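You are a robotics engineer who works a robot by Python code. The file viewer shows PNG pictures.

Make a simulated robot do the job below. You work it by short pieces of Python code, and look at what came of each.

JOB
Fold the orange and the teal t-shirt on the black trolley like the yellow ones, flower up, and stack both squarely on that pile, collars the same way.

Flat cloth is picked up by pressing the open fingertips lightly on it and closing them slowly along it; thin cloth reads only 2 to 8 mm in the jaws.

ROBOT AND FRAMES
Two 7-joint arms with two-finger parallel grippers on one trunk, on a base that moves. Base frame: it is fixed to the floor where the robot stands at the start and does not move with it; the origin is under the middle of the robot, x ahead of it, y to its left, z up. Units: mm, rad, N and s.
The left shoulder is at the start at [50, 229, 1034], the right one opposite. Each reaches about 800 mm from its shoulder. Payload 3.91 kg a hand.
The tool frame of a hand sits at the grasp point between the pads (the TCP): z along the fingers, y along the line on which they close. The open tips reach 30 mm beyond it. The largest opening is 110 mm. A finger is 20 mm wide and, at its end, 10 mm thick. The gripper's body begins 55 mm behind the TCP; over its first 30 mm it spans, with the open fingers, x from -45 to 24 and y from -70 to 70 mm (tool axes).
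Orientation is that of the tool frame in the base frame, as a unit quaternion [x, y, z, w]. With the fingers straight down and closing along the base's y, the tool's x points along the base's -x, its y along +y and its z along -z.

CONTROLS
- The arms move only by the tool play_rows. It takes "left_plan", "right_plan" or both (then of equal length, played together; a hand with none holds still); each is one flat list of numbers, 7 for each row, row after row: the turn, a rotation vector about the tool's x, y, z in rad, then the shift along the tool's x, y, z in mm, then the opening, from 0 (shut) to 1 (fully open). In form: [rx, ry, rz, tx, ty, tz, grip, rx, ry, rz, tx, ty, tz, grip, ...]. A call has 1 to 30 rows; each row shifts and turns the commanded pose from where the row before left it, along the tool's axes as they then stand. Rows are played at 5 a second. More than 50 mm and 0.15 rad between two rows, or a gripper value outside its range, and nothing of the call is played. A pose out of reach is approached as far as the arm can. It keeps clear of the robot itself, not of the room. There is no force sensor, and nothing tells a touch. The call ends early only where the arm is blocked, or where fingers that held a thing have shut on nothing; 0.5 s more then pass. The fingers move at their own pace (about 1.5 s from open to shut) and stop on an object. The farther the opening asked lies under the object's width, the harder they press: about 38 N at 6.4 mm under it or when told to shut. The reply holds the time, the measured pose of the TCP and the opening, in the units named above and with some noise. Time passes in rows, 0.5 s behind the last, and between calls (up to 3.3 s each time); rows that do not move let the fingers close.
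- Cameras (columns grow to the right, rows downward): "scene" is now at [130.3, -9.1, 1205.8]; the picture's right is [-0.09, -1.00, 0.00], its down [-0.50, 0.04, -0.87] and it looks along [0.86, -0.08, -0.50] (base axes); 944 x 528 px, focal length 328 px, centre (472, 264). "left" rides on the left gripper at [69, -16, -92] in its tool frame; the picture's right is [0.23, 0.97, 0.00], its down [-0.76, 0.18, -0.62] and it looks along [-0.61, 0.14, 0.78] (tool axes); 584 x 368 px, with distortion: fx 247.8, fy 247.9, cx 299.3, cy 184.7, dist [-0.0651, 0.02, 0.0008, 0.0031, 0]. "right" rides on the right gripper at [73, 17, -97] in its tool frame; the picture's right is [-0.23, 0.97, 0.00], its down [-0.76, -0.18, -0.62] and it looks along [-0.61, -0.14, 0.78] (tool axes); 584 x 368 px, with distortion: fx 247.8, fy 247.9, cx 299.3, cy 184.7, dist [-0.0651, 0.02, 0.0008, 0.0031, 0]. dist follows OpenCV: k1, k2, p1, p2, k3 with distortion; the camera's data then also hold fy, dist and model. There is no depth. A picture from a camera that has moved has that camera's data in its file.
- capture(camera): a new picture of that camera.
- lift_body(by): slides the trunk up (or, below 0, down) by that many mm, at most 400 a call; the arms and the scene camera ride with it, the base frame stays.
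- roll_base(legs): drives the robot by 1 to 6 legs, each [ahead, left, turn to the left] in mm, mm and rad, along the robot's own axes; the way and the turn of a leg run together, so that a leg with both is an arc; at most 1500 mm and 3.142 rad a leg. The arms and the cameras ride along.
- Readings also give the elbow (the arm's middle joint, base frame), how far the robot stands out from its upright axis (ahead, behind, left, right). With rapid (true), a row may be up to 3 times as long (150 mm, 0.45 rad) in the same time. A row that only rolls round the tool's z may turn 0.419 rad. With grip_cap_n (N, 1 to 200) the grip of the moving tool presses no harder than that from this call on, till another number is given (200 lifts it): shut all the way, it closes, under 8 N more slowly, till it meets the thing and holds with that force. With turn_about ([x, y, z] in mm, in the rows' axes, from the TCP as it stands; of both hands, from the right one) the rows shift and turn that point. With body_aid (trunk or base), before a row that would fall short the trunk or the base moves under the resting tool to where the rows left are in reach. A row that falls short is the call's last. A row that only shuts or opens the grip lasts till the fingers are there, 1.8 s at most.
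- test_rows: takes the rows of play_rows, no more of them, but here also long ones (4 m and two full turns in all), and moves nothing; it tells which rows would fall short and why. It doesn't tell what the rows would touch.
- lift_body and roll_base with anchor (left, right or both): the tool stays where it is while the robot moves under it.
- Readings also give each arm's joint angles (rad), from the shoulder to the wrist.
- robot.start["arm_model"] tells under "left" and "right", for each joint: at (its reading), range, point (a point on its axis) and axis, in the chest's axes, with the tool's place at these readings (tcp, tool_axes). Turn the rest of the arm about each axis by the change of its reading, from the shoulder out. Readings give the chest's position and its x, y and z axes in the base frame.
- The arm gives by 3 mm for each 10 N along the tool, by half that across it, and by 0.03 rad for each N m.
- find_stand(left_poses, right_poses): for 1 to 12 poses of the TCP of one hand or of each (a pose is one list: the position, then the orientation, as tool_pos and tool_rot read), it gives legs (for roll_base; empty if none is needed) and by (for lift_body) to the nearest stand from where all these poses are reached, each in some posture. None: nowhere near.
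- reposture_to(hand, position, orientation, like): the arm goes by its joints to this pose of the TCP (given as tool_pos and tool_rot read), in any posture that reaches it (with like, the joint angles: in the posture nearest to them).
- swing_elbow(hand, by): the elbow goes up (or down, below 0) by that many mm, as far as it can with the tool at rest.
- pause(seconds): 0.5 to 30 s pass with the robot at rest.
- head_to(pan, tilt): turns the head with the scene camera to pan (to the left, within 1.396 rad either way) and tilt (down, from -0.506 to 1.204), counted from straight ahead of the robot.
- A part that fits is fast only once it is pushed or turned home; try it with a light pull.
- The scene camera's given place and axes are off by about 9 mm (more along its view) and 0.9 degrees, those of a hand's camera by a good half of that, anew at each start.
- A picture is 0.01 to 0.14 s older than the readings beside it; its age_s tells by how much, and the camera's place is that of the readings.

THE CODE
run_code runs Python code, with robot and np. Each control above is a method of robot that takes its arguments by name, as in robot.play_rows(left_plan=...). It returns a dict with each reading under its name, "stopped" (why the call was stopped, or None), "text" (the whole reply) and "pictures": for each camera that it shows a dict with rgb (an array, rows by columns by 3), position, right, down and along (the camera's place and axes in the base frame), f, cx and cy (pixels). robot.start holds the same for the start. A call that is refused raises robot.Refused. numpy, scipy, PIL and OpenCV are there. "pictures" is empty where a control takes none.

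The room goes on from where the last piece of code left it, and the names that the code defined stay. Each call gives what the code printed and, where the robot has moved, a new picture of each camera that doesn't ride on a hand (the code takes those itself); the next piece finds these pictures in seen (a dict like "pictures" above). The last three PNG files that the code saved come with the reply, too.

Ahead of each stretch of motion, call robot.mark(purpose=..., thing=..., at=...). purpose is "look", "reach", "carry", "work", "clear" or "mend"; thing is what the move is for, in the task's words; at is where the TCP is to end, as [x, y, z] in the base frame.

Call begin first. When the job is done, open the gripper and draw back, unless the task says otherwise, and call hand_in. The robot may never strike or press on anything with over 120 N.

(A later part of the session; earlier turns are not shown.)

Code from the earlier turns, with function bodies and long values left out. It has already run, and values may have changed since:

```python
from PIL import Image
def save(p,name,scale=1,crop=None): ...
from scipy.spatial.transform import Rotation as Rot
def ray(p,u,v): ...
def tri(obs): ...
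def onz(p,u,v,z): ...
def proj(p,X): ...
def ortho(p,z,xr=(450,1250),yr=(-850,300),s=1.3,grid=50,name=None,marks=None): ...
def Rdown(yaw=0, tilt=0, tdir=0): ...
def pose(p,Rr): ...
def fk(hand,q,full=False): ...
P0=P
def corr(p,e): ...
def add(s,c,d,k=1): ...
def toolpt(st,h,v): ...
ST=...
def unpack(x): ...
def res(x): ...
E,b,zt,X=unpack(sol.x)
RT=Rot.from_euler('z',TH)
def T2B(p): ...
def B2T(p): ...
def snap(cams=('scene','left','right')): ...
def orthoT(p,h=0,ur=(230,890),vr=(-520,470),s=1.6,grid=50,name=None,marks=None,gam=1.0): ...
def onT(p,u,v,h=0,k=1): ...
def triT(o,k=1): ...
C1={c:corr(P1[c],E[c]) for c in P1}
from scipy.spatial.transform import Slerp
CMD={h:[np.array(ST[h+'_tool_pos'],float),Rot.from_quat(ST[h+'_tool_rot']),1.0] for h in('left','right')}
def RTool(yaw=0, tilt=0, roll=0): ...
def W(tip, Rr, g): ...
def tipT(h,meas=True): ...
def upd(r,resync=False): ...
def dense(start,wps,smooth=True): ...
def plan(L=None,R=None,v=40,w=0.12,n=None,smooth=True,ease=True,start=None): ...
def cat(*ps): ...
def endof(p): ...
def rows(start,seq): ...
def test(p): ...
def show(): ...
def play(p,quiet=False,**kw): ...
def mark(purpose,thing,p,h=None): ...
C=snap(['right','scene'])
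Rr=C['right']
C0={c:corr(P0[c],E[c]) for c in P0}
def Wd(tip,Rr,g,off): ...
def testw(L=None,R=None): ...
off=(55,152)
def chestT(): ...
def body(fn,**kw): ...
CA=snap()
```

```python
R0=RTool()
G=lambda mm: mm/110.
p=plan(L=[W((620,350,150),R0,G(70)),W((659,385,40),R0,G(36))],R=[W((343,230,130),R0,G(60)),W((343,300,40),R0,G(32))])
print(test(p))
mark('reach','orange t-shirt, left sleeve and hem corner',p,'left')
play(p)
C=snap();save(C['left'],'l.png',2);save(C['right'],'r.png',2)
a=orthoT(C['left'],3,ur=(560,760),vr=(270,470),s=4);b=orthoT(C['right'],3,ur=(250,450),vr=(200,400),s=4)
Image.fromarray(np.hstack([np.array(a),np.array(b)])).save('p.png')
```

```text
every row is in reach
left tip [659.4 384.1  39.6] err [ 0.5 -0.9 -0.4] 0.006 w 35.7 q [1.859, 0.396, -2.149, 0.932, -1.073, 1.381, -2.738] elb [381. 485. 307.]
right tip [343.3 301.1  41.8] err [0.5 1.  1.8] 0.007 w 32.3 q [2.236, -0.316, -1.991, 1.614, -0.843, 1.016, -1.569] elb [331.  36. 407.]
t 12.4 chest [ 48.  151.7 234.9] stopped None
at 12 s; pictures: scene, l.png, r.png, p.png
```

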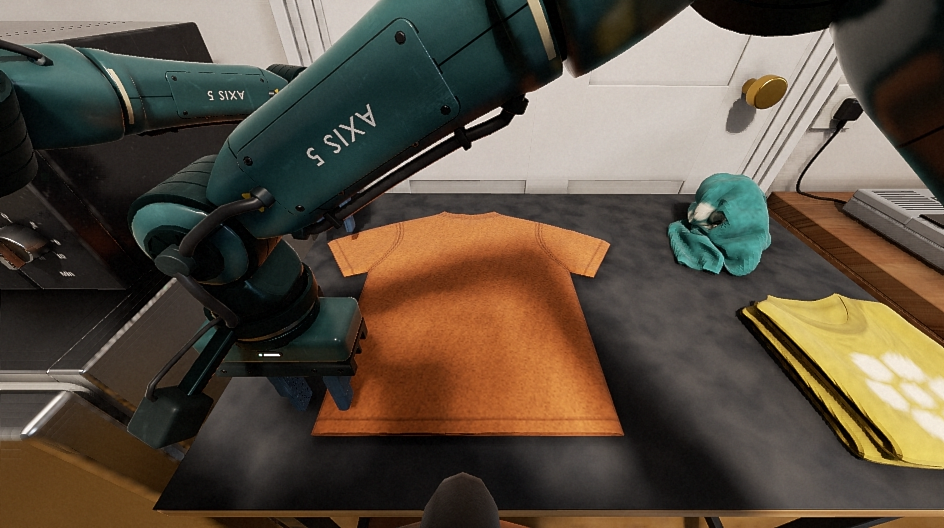

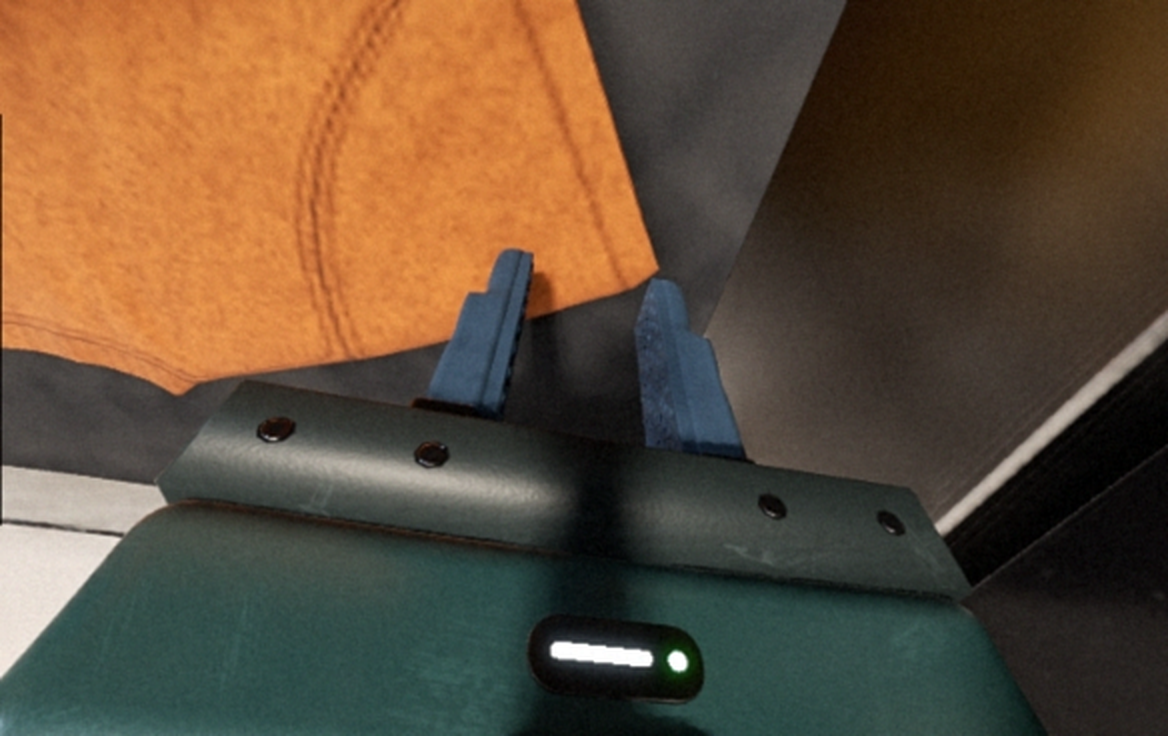

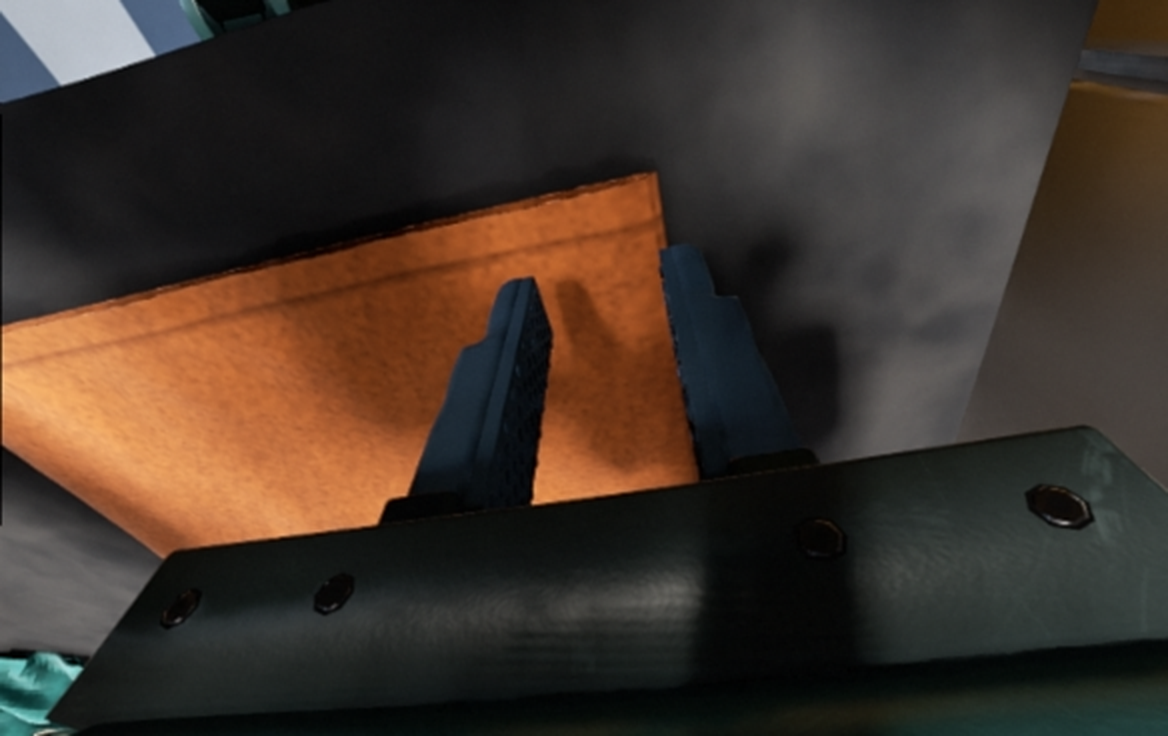

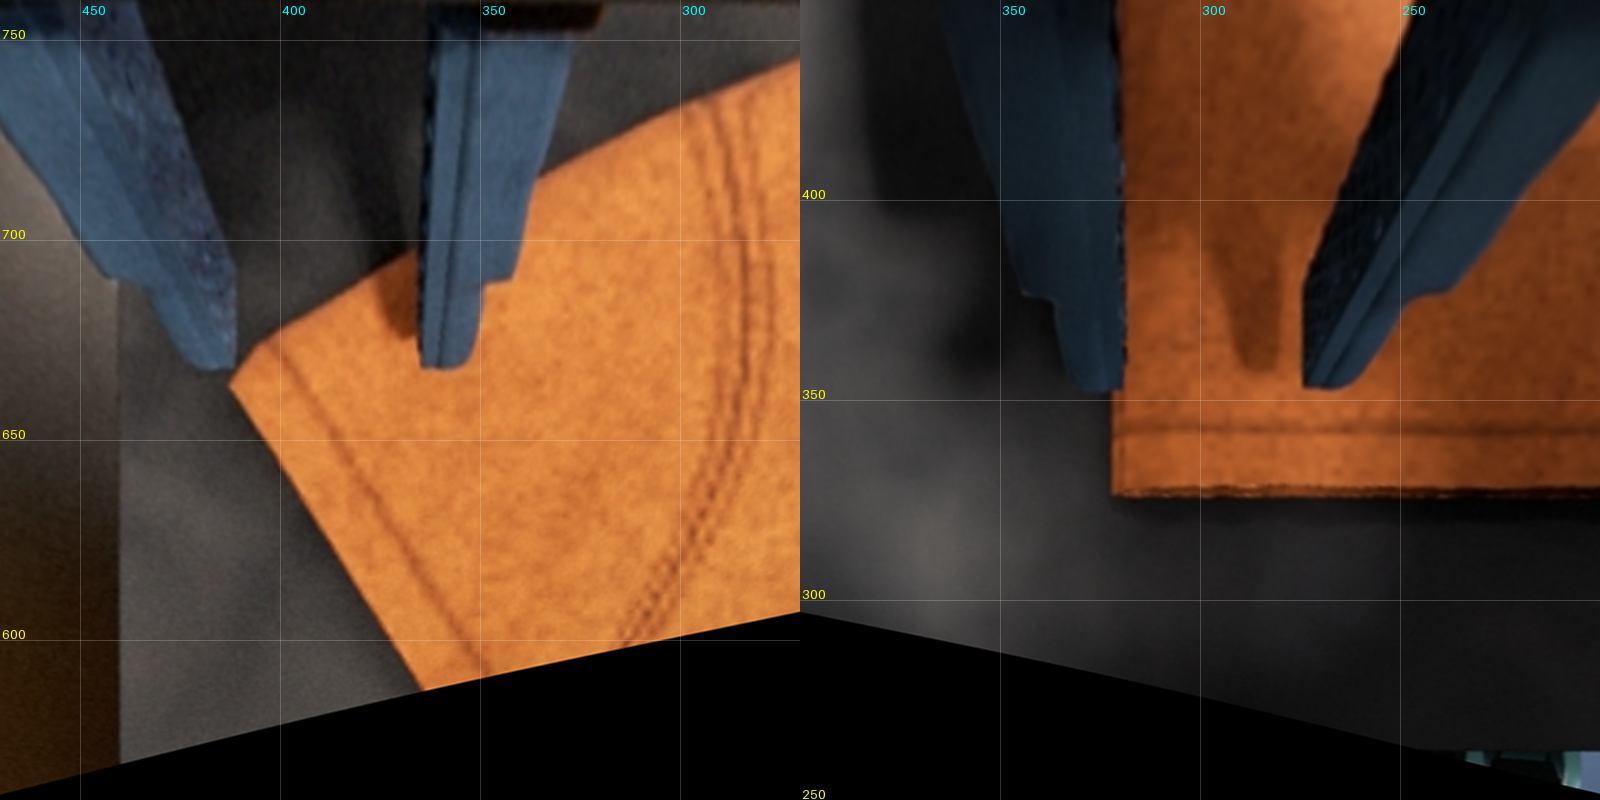

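```python
p=plan(L=[W((660,384,1),R0,G(36))],R=[W((342,299,0),R0,G(32))],v=14)
mark('reach','orange t-shirt, left sleeve and hem corner',p,'left')
play(p)
C=snap(['left','right'])
def two(C,name='p.png',crop=(170,40,430,250),k=3.4):
    Image.fromarray(np.hstack([np.array(Image.fromarray(C[h]['rgb']).crop(crop).resize((int((crop[2]-crop[0])*k),int((crop[3]-crop[1])*k)),Image.LANCZOS)) for h in('left','right')])).save(name)
two(C)
```

```text
left tip [661.5 384.3   4.6] err [1.4 0.2 3.6] 0.004 w 35.3 q [1.768, 0.408, -2.082, 0.927, -1.159, 1.346, -2.719] elb [385. 488. 283.]
right tip [341.9 300.5   3.7] err [0.  1.3 3.7] 0.007 w 32.3 q [2.082, -0.314, -1.988, 1.621, -1.03, 1.023, -1.464] elb [354.  36. 369.]
t 13.9 chest [ 47.5 151.5 234.8] stopped None
at 14 s; pictures: scene, p.png
```

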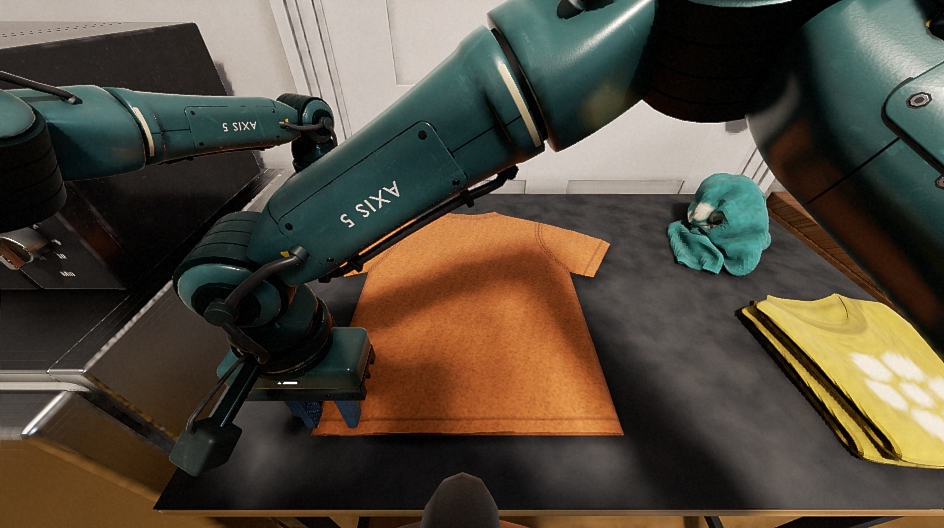

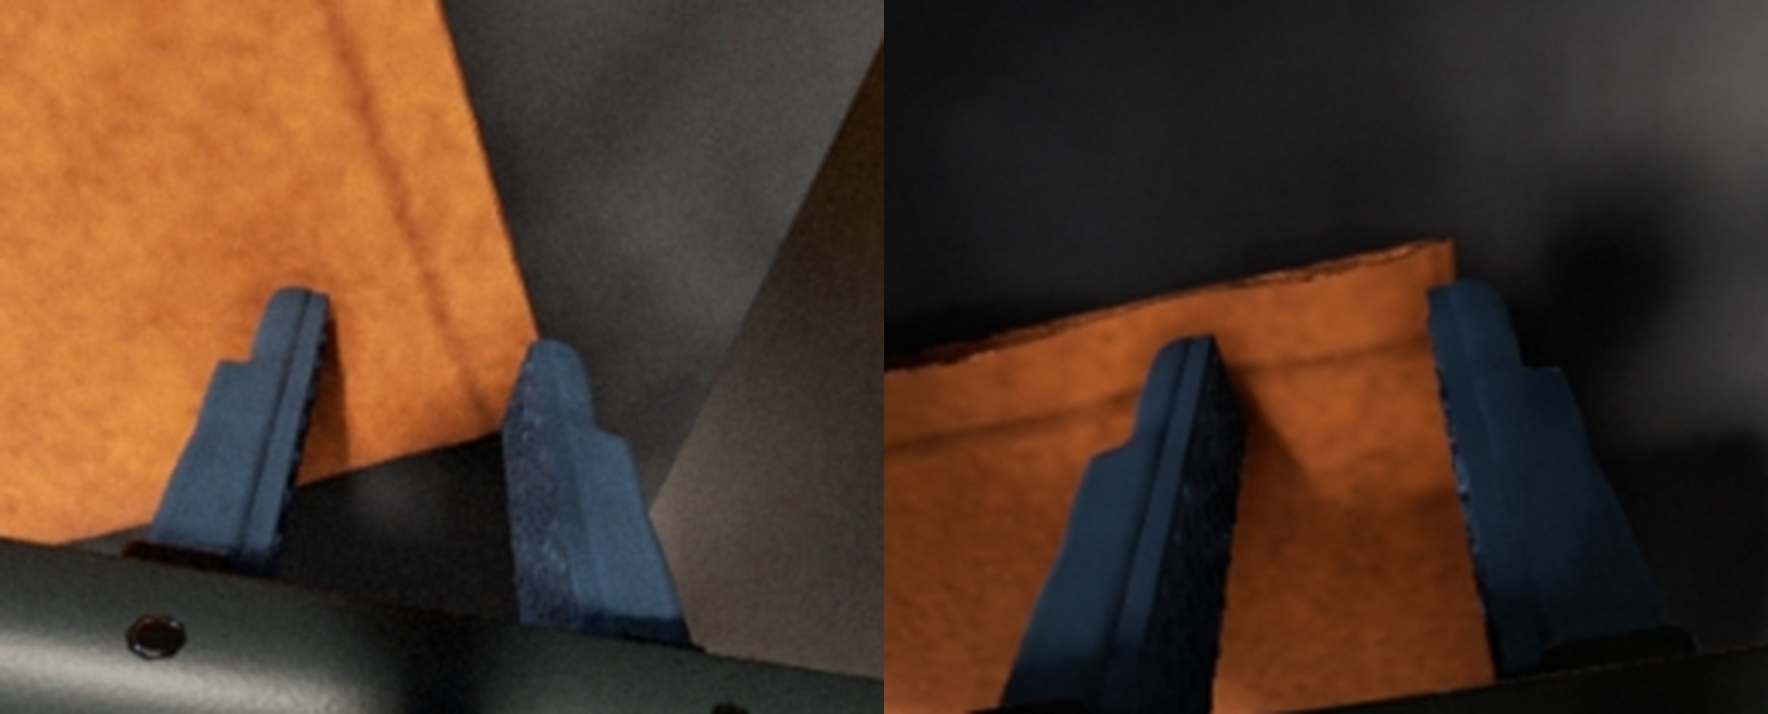

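```python
def pinch(shift,n=6,hold=1,dz=0):
    p={}
    for h,s in shift.items():
        a=CMD[h];d=RT.apply([s[0],s[1],dz])
        p[h]=[[a[0]+d*min(1,(i+1)/n),a[1],a[2]*max(0,1-(i+1)/n)] for i in range(n+hold)]
    return p
p=pinch({'left':(0,-14),'right':(0,-12)},n=6,hold=2)
mark('work','fold the left side of the orange t-shirt in',p,'left')
play(p)
C=snap(['left','right']);two(C)
```

```text
left tip [661.4 371.3   4.9] err [1.2 1.3 3.9] 0.006 w 5.3 q [1.768, 0.387, -2.077, 0.929, -1.161, 1.344, -2.693] elb [388. 483. 283.]
right tip [341.9 289.7   3.9] err [-0.1  2.4  3.9] 0.01 w 4.9 q [2.093, -0.281, -1.993, 1.672, -1.044, 1.004, -1.452] elb [356.  27. 373.]
t 15.5 chest [ 47.4 151.7 234.6] stopped None
at 16 s; pictures: scene, p.png
```

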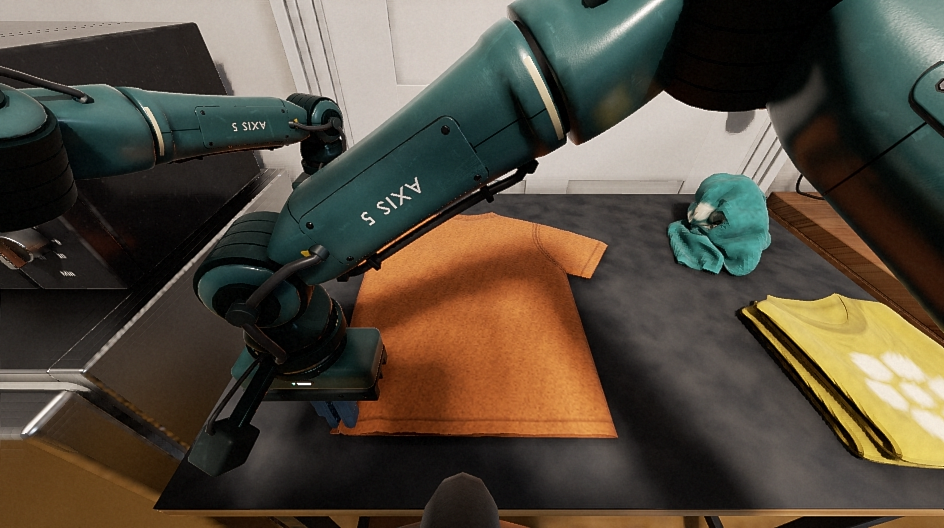

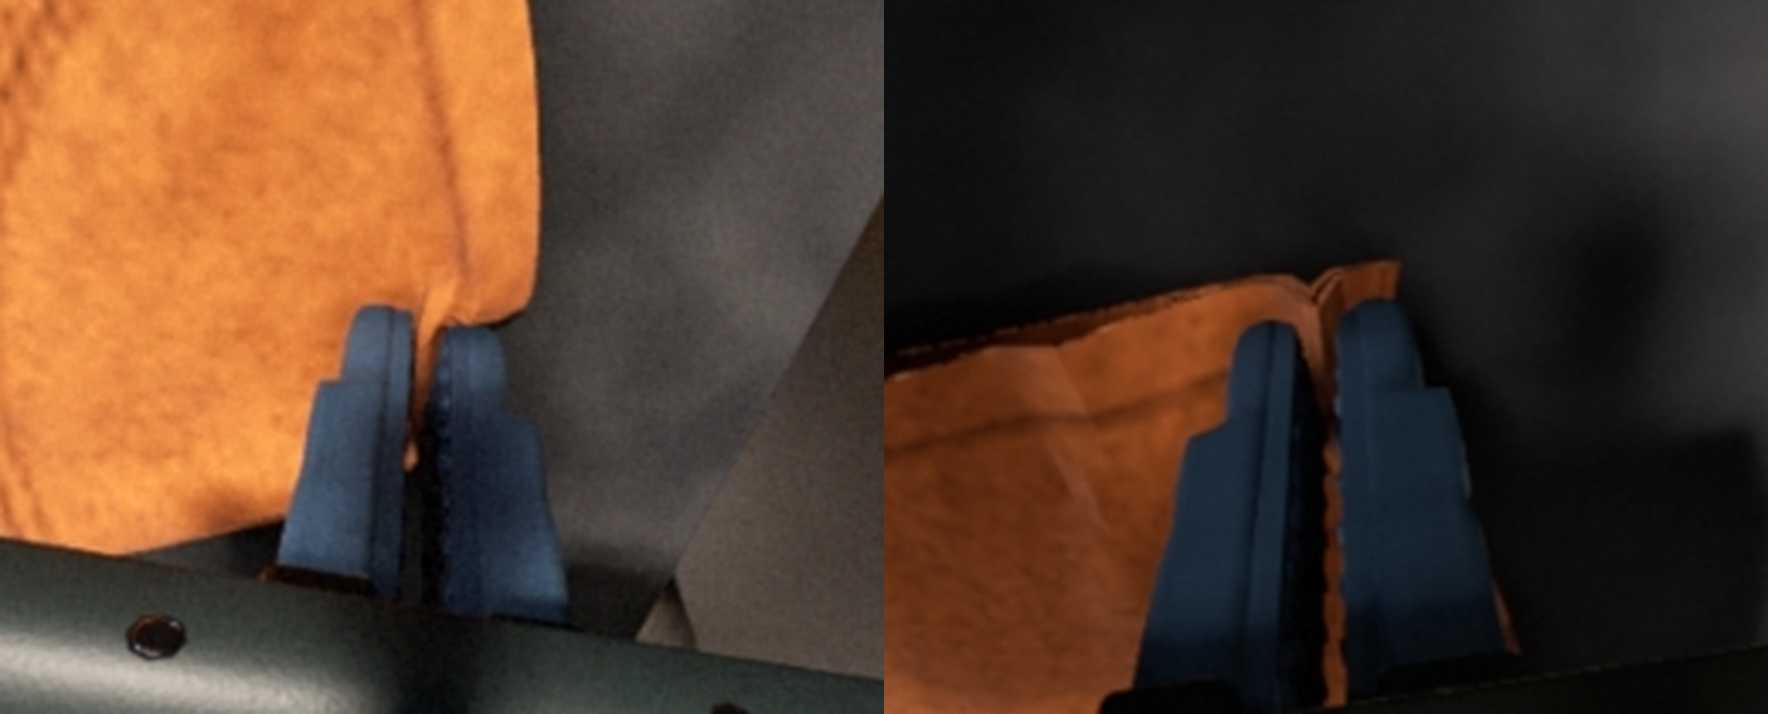

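```python
def arc(h,end,peak,n,R1=None,g=0.0,start=None):
    a=(start or CMD)[h];s=B2T(a[0]+a[1].apply([0,0,30]));end=np.array(end,float);R1=R1 or a[1]
    sl=Slerp([0,1],Rot.concatenate([a[1],R1]));seq=[]
    vel=np.ones(n);vel[0]=vel[-1]=.5;ts=np.cumsum(vel)/vel.sum()
    for t in np.minimum(ts,1):
        k=(1-np.cos(np.pi*t))/2;q=s+(end-s)*k;q[2]+=(peak-(s[2]+end[2])/2)*np.sin(np.pi*t)
        seq.append(W(q,sl(k),g))
    return seq
p={'left':arc('left',(660,128,16),116,14),'right':arc('right',(342,203,13),48,14)}
print(test(p))
mark('work','fold the left side of the orange t-shirt in',p,'left')
play(p)
C=snap();save(C['left'],'l.png',2);save(C['right'],'r.png',2);orthoT(C['scene'],6,name='o.png',vr=(-200,470))
```

```text
left hand would fall short: row 11, 12 (row 11: the arm would meet the other arm; short by 4.0 mm and 0.0 rad; no clear posture reaches the last pose from here; it does with the base 100.0 mm ahead and 0.0 to the left; it does with the tool turned by [-0.035, -0.524, 0.0] rad about the base axes; with body_aid the robot looks for a place from which the rows are in reach)
left tip [659.7 152.6  78.5] err [-0.3 24.6 62.5] 0.002 w 5.3 q [1.738, -0.26, -1.951, 0.274, -1.122, 1.614, -2.628] elb [389. 283. 276.]
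right tip [342.1 212.   36.5] err [ 0.1  8.7 23.5] 0.008 w 4.6 q [2.19, -0.028, -1.984, 1.943, -1.059, 1.005, -1.454] elb [355. -50. 407.]
t 18.2 chest [ 48.  151.9 234. ] stopped None
at 18 s; pictures: scene, l.png, r.png, o.png
```

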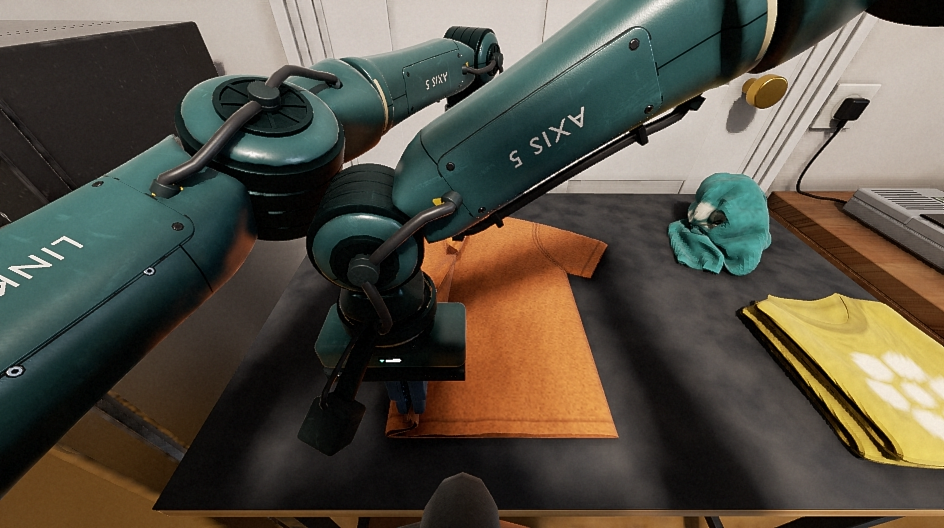

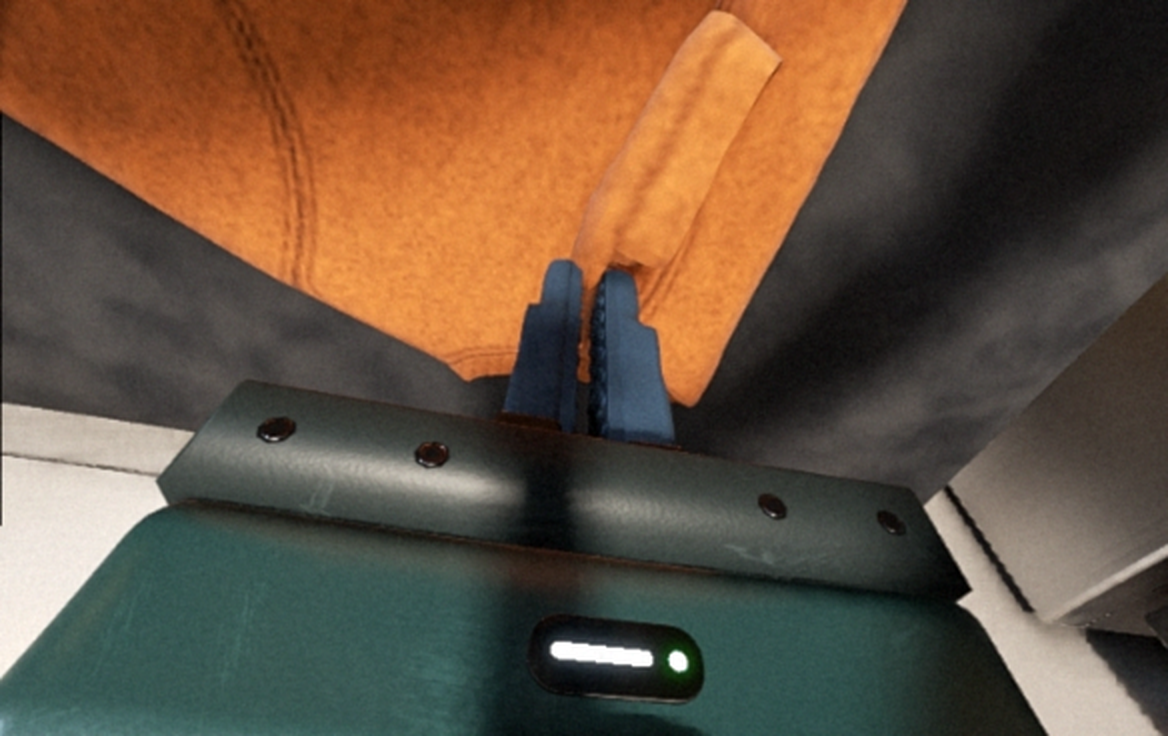

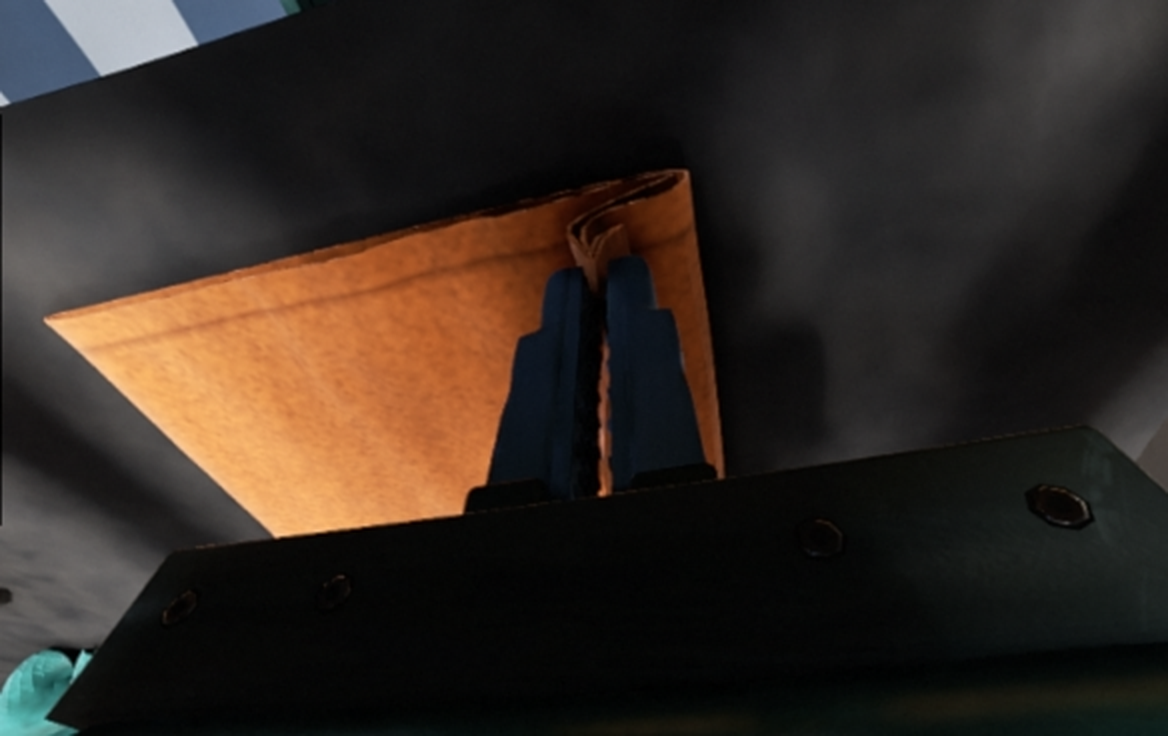

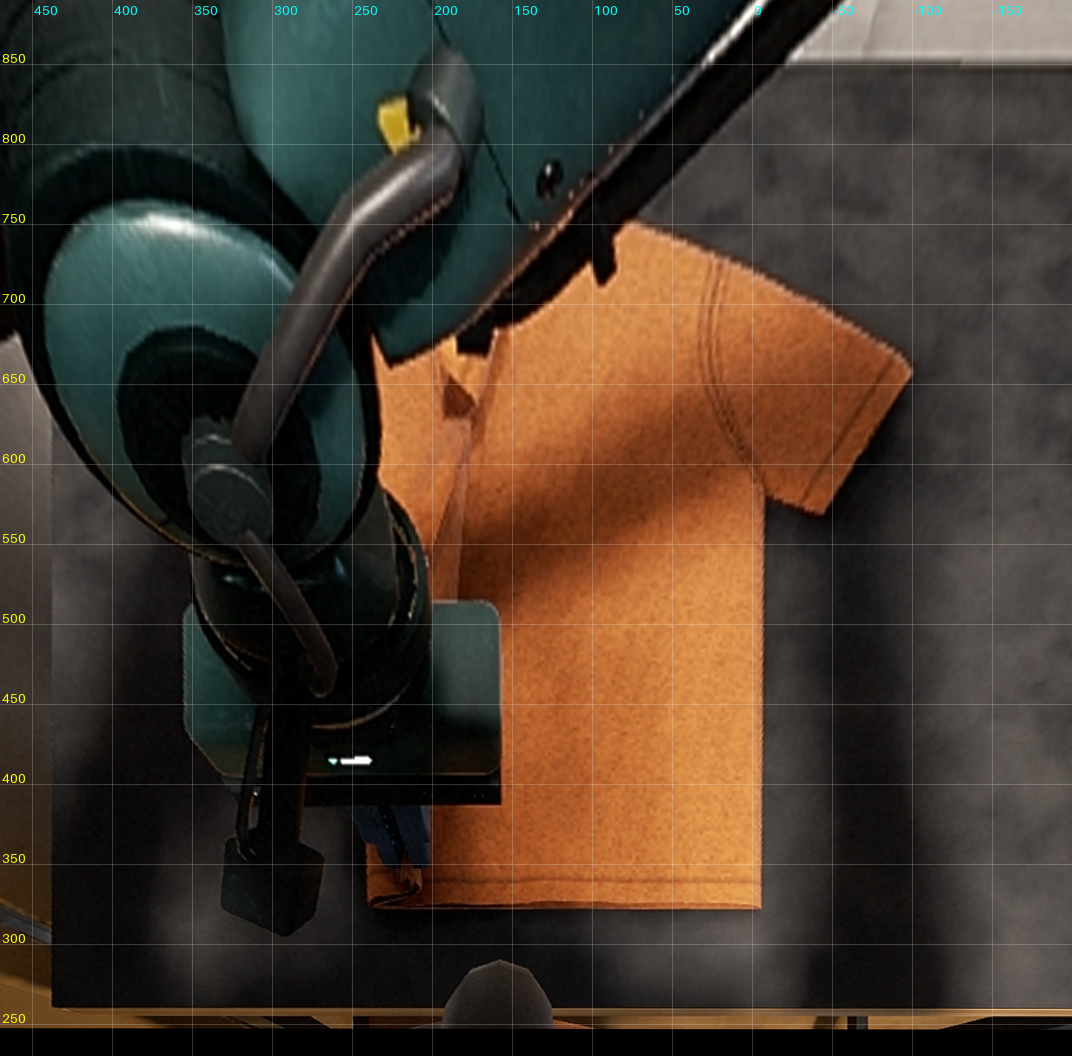

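```python
upd({},resync=True);CMD['left'][2]=CMD['right'][2]=0.0
def play(p,quiet=False,check=True,tol=14,**kw):
    N=len(next(iter(p.values())))
    for i in range(0,N,30):
        pl={h+'_plan':rows(CMD[h],s[i:i+30]) for h,s in p.items()}
        if check:
            t=robot.test_rows(**pl)['text']
            if 'fall short' in t: raise RuntimeError('not played (from row %d): '%i+t)
        r=robot.play_rows(**pl,**kw)
        for h,s in p.items(): CMD[h]=list(s[i:i+30][-1])
        upd(r)
        bad=max(np.linalg.norm(np.array(ST[h+'_tool_pos'])-CMD[h][0]) for h in p)>tol
        if r['stopped'] or bad:
            print(r['text']);show();upd({},resync=True);raise RuntimeError('stopped: '+str(r['stopped']))
    if not quiet: show()
    return r
a=orthoT(C['left'],4,ur=(540,800),vr=(-120,330),s=2.4);b=orthoT(C['right'],4,ur=(280,540),vr=(-50,280),s=2.4)
Image.fromarray(np.hstack([np.array(a),np.array(b)])).save('p.png')
for tl,rr in [(0.3,0.3),(0.3,0),(0,0.35),(0.45,0.45)]:
    p=plan(L=[W((660,138,50),RTool(0,tl*.7),0),W((660,132,13),RTool(0,tl),0)],R=[W((342,209,26),RTool(0,0,rr*.7),0),W((342,207,11),RTool(0,0,rr),0)],v=20,w=.1)
    print(tl,rr,test(p))
```

```text
0.3 0.3 every row is in reach
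0.3 0 every row is in reach
0 0.35 left hand would fall short: row 4 (row 4: the arm is stretched; short by 18.0 mm and 0.0 rad; no clear posture reaches the last pose from here; it does with the base 100.0 mm ahead and 0.0 to the left; it does with the tool turned by [-0.035, -0.524, 0.0] rad about the base axes; with body_aid the robot looks for a place from which the rows are in reach)
0.45 0.45 every row is in reach
at 18 s; pictures: scene, p.png
```

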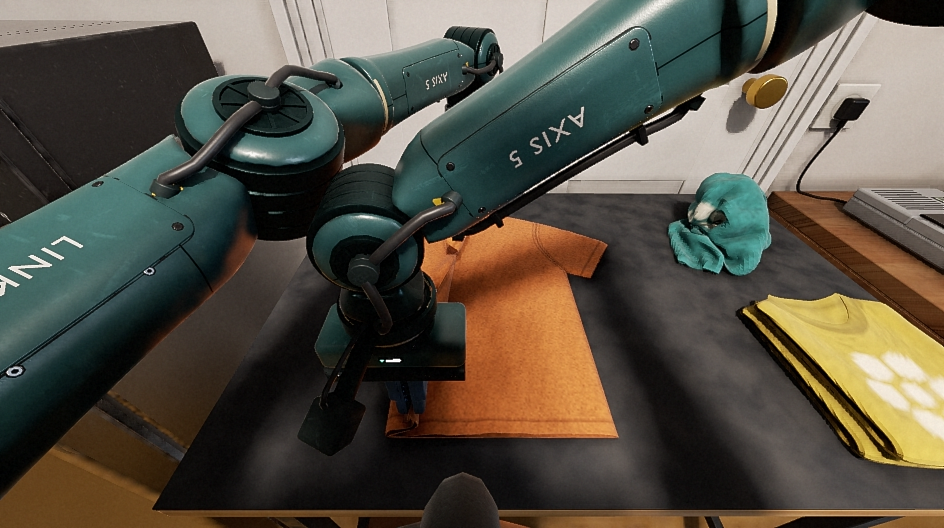

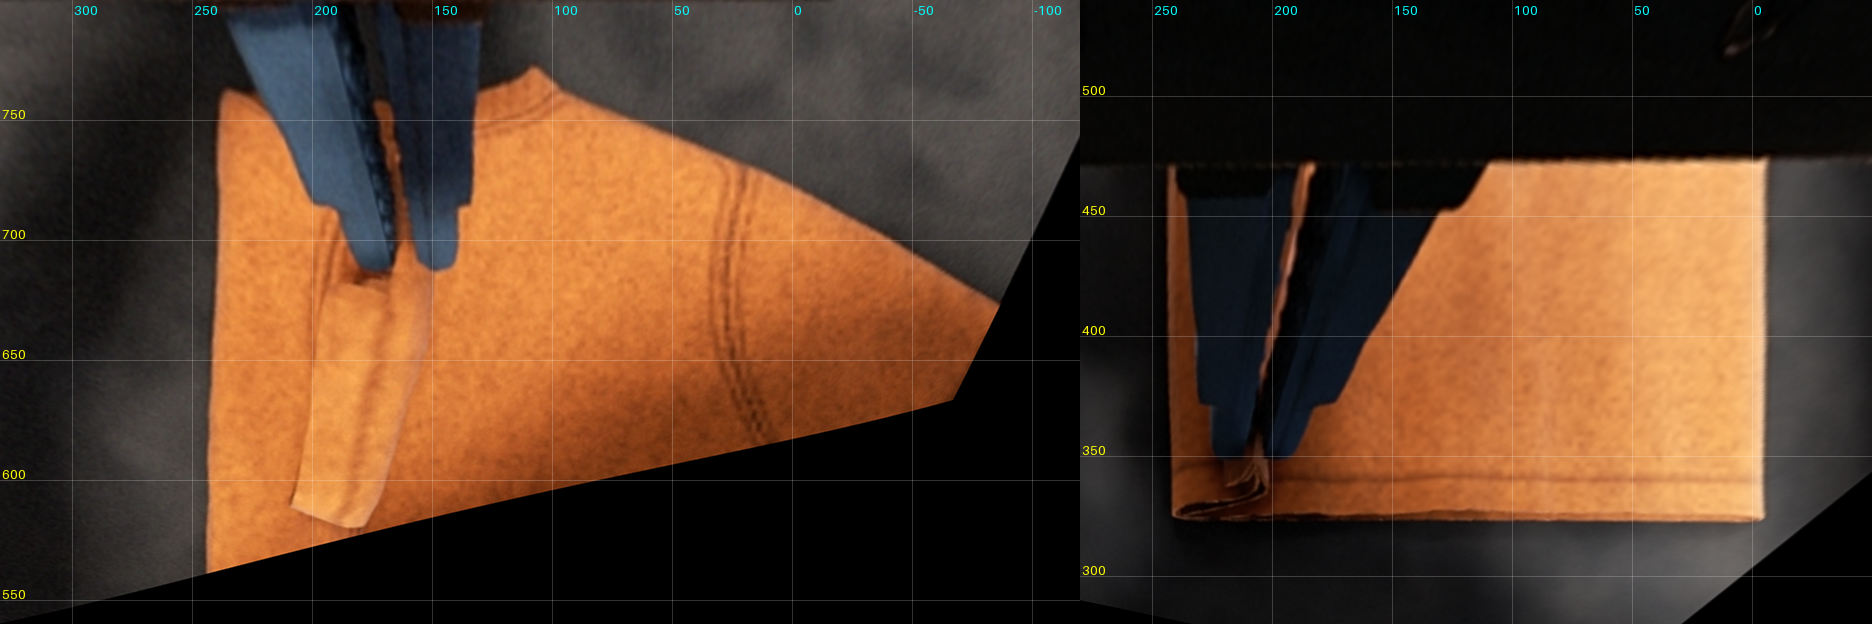

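```python
p=plan(L=[W((660,146,48),RTool(0,.18),0),W((660,143,13),RTool(0,.27),0)],R=[W((342,213,25),RTool(0,0,.1),0),W((342,214,12),RTool(0,0,.15),0)],v=20,w=.1)
mark('work','fold the left side of the orange t-shirt in',p,'left')
play(p)
C=snap(['left','right'])
a=orthoT(C['left'],5,ur=(540,800),vr=(0,330),s=2.6);b=orthoT(C['right'],5,ur=(280,540),vr=(-30,280),s=2.6)
Image.fromarray(np.hstack([np.array(a),np.array(b)])).save('p.png');two(C,'q.png')
```

```text
left tip [660.5 143.2  14.1] err [0.7 0.4 1.2] 0.009 w 5.3 q [1.817, -0.033, -2.107, 0.972, -1.26, 1.119, -2.206] elb [400. 354. 300.]
right tip [341.6 213.7  12.2] err [-0.4 -0.2  0.2] 0.002 w 4.6 q [2.147, 0.031, -2.047, 2.033, -1.199, 0.813, -1.391] elb [363. -68. 396.]
t 20.1 chest [ 47.9 151.7 234.5] stopped None
at 20 s; pictures: scene, p.png, q.png
```

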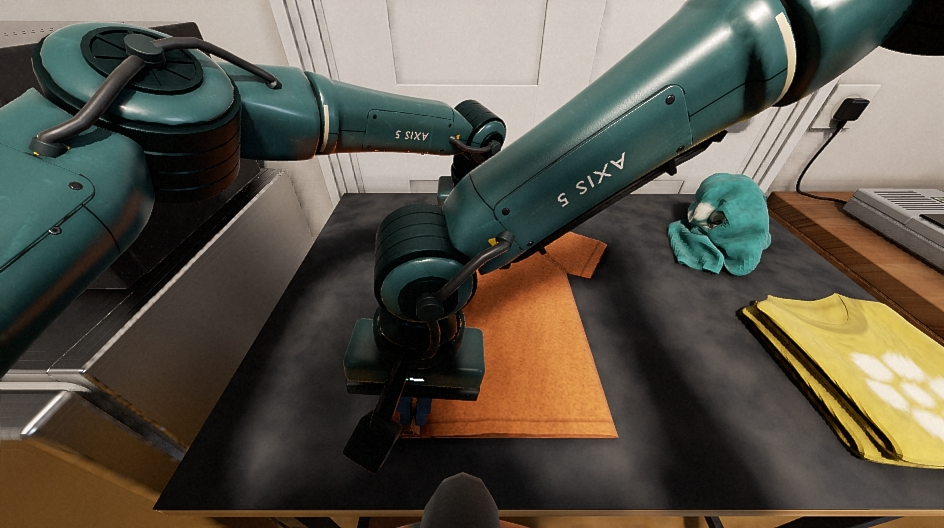

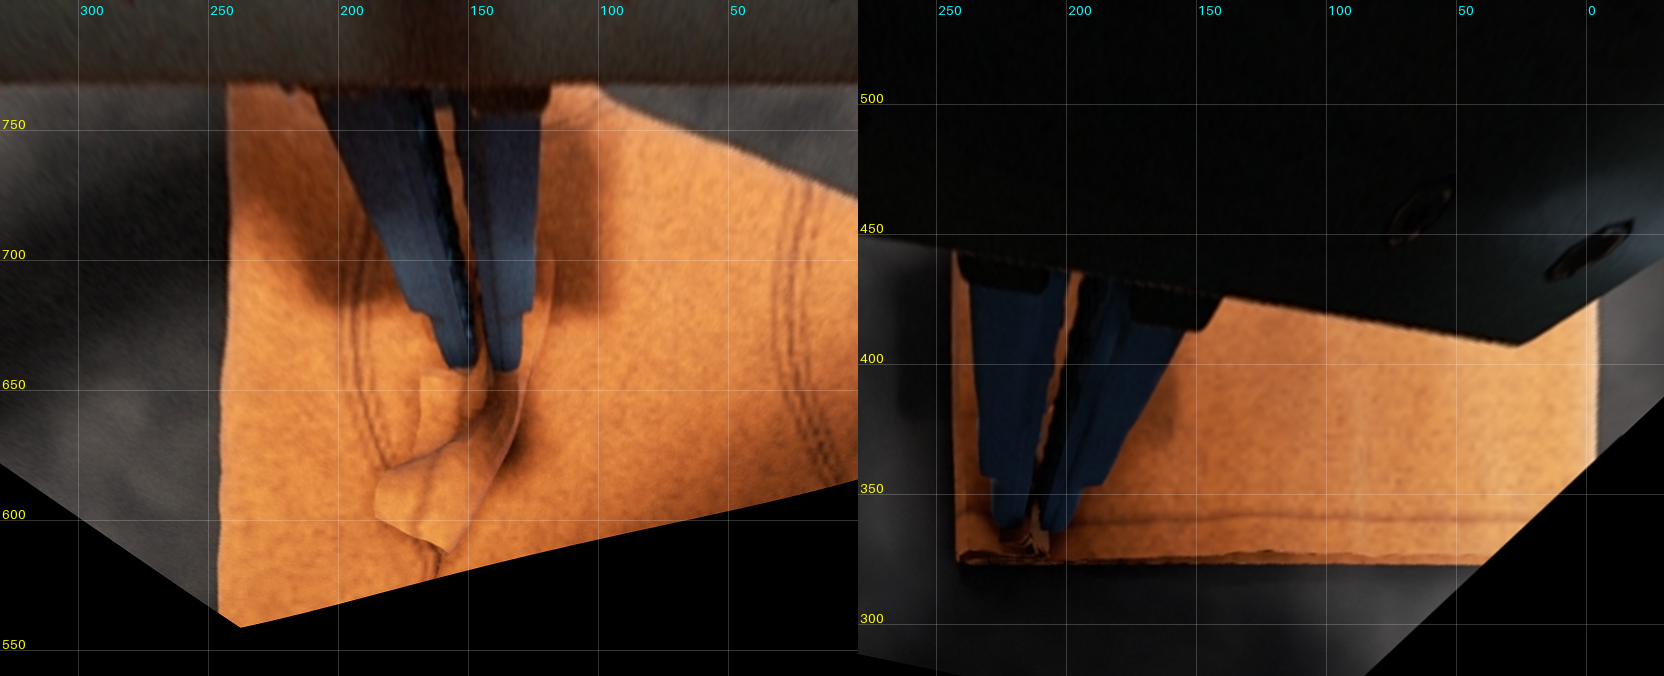

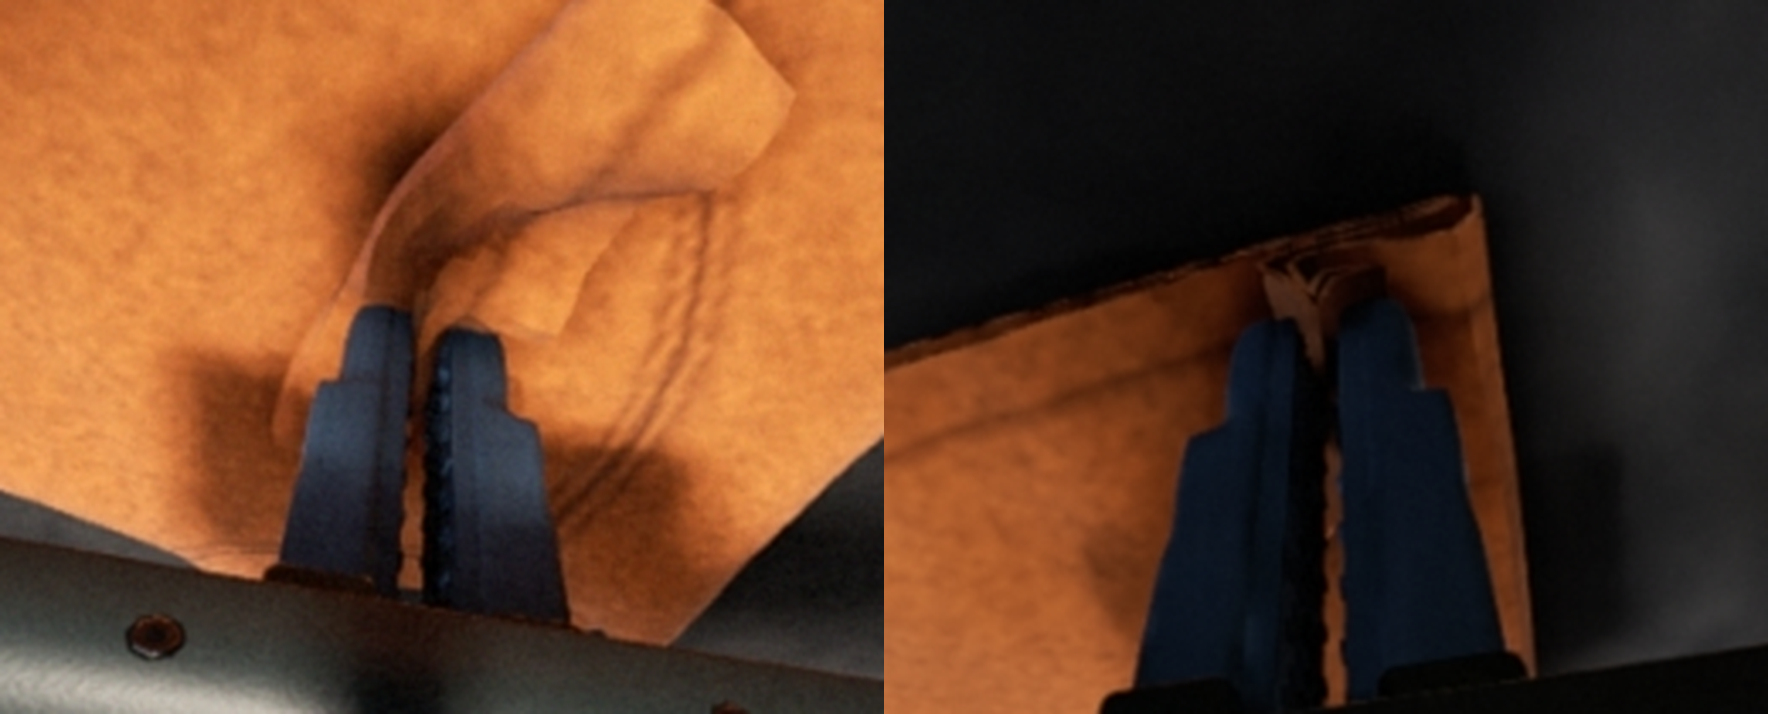

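```python
RLa=RTool(0,.33);RRa=RTool(0,0,.1)
p1=plan(L=[W((660,134,13),RTool(0,.29),G(22))],R=[W((342,205,11),RTool(0,0,.12),G(22))],n=3,ease=False)
p2=plan(L=[W((658,105,11),RLa,G(26)),W((655,82,12),RLa,G(28))],R=[W((342,180,9),RRa,G(26)),W((342,158,10),RRa,G(28))],v=16,ease=False,start=endof(p1))
p3=plan(L=[W((645,80,60),RLa,G(32)),W((560,190,150),RTool(0,.15),G(32))],R=[W((345,110,60),R0,G(34)),W((480,-70,140),R0,G(36))],start=endof(p2))
p=cat(p1,p2,p3)
mark('clear','orange t-shirt, left side',p,'left')
play(p)
C=snap();orthoT(C['scene'],5,name='o.png',vr=(-200,400),s=1.8);save(C['left'],'l.png',2)
```

```text
left tip [561.1 191.2 150.8] err [0.9 1.2 0.7] 0.005 w 32.3 q [2.155, 0.243, -1.981, 1.422, -1.101, 1.358, -2.101] elb [357. 437. 396.]
right tip [481.  -69.9 140.6] err [0.9 0.1 0.6] 0.003 w 35.3 q [2.354, 0.78, -2.183, 1.836, -1.061, 1.438, -2.292] elb [ 270. -284.  390.]
t 24.0 chest [ 48.1 151.7 234.5] stopped None
at 24 s; pictures: scene, o.png, l.png
```

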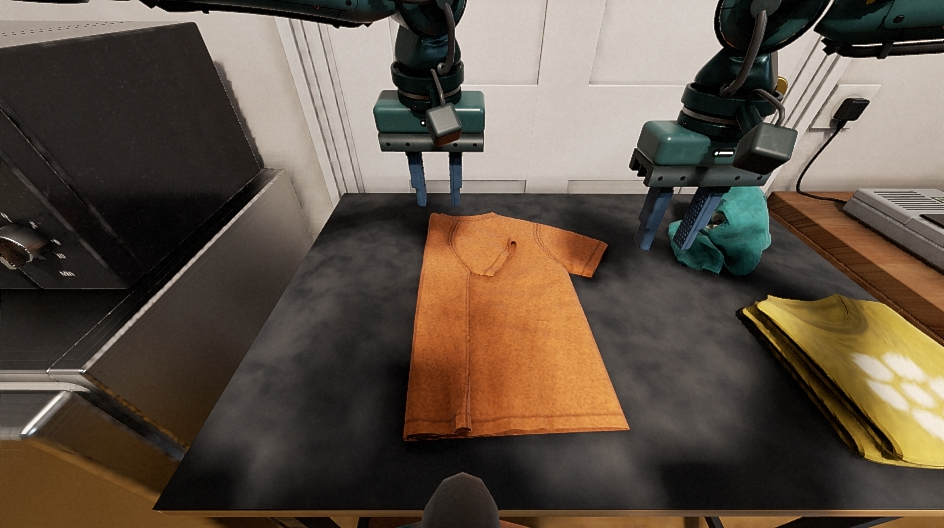

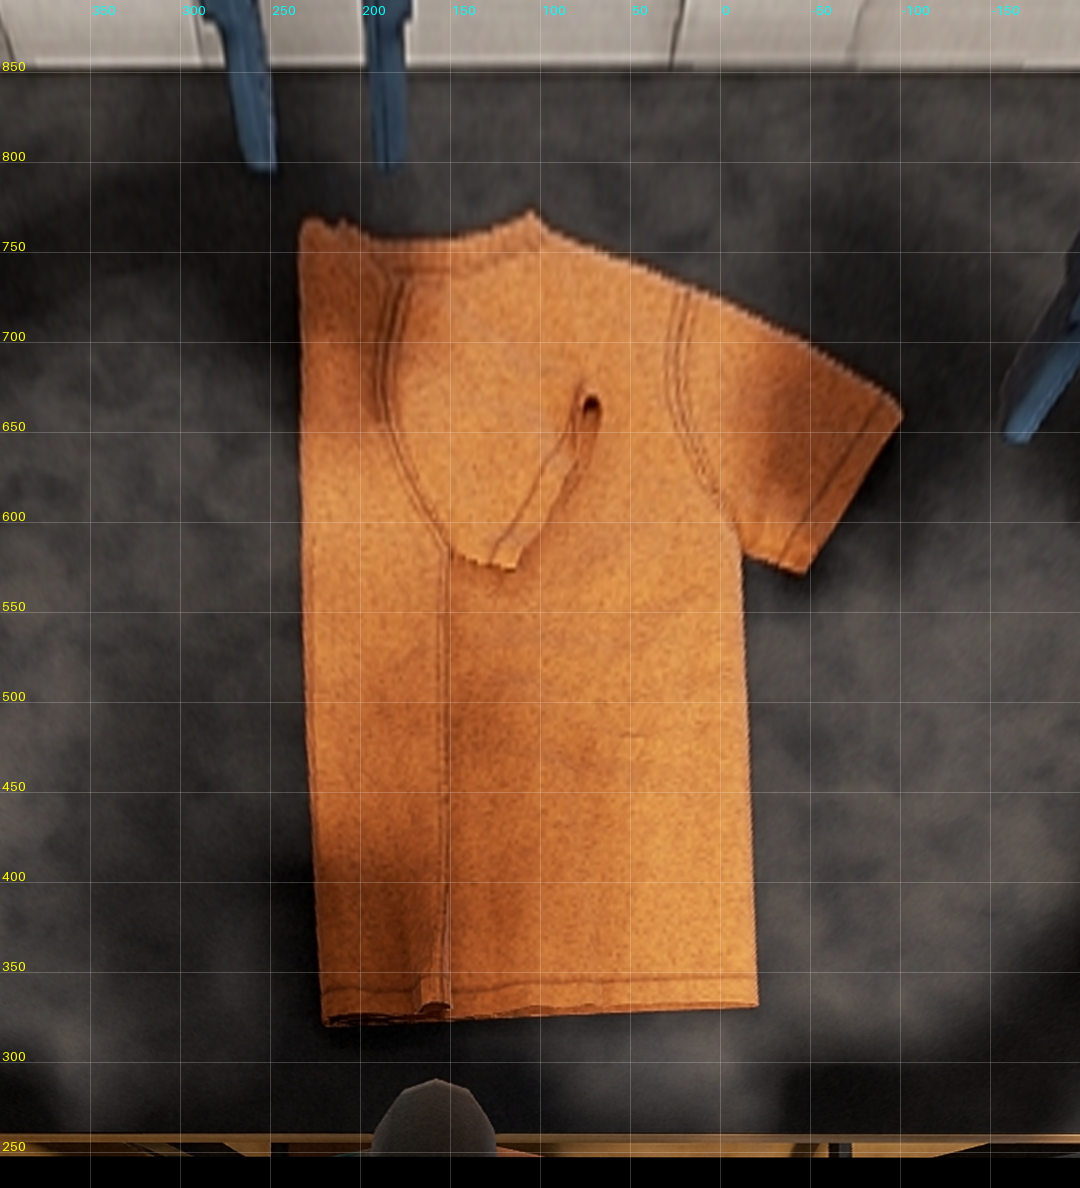

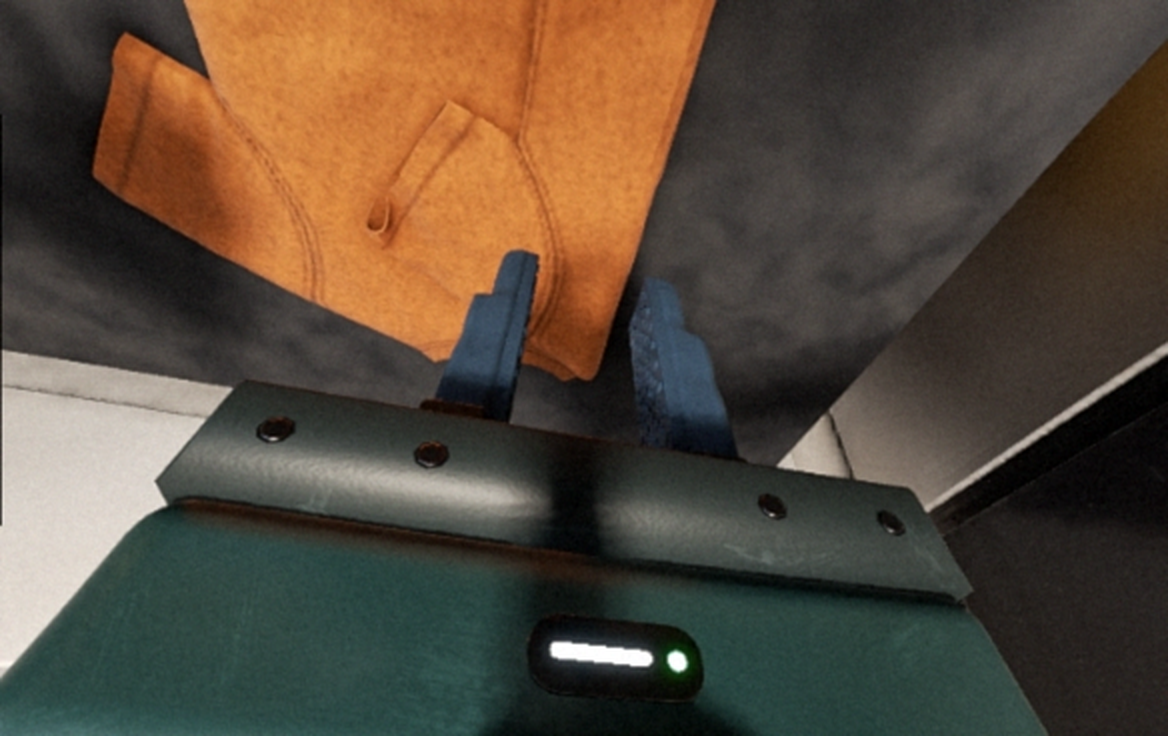

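```python
p=plan(L=[W((380,90,110),R0,G(28)),W((347,-4,35),R0,G(24))],R=[W((620,-76,100),R0,G(32)),W((657,-75,35),R0,G(30))])
mark('reach','orange t-shirt, right sleeve and hem corner',p,'right')
play(p)
C=snap(['left','right'])
a=orthoT(C['left'],3,ur=(270,420),vr=(-90,90),s=4);b=orthoT(C['right'],3,ur=(580,730),vr=(-160,20),s=4)
Image.fromarray(np.hstack([np.array(a),np.array(b)])).save('p.png')
```

```text
left tip [347.5  -2.8  35. ] err [0.5 1.3 0. ] 0.004 w 23.2 q [2.112, -0.3, -1.923, 1.581, -0.997, 1.108, -1.497] elb [350. 271. 378.]
right tip [657.8 -74.   34.8] err [ 1.   1.  -0.2] 0.007 w 29.3 q [1.843, 0.401, -2.119, 0.951, -1.103, 1.382, -2.71] elb [ 383. -183.  303.]
t 26.6 chest [ 48.2 151.7 234.6] stopped None
at 27 s; pictures: scene, p.png
```

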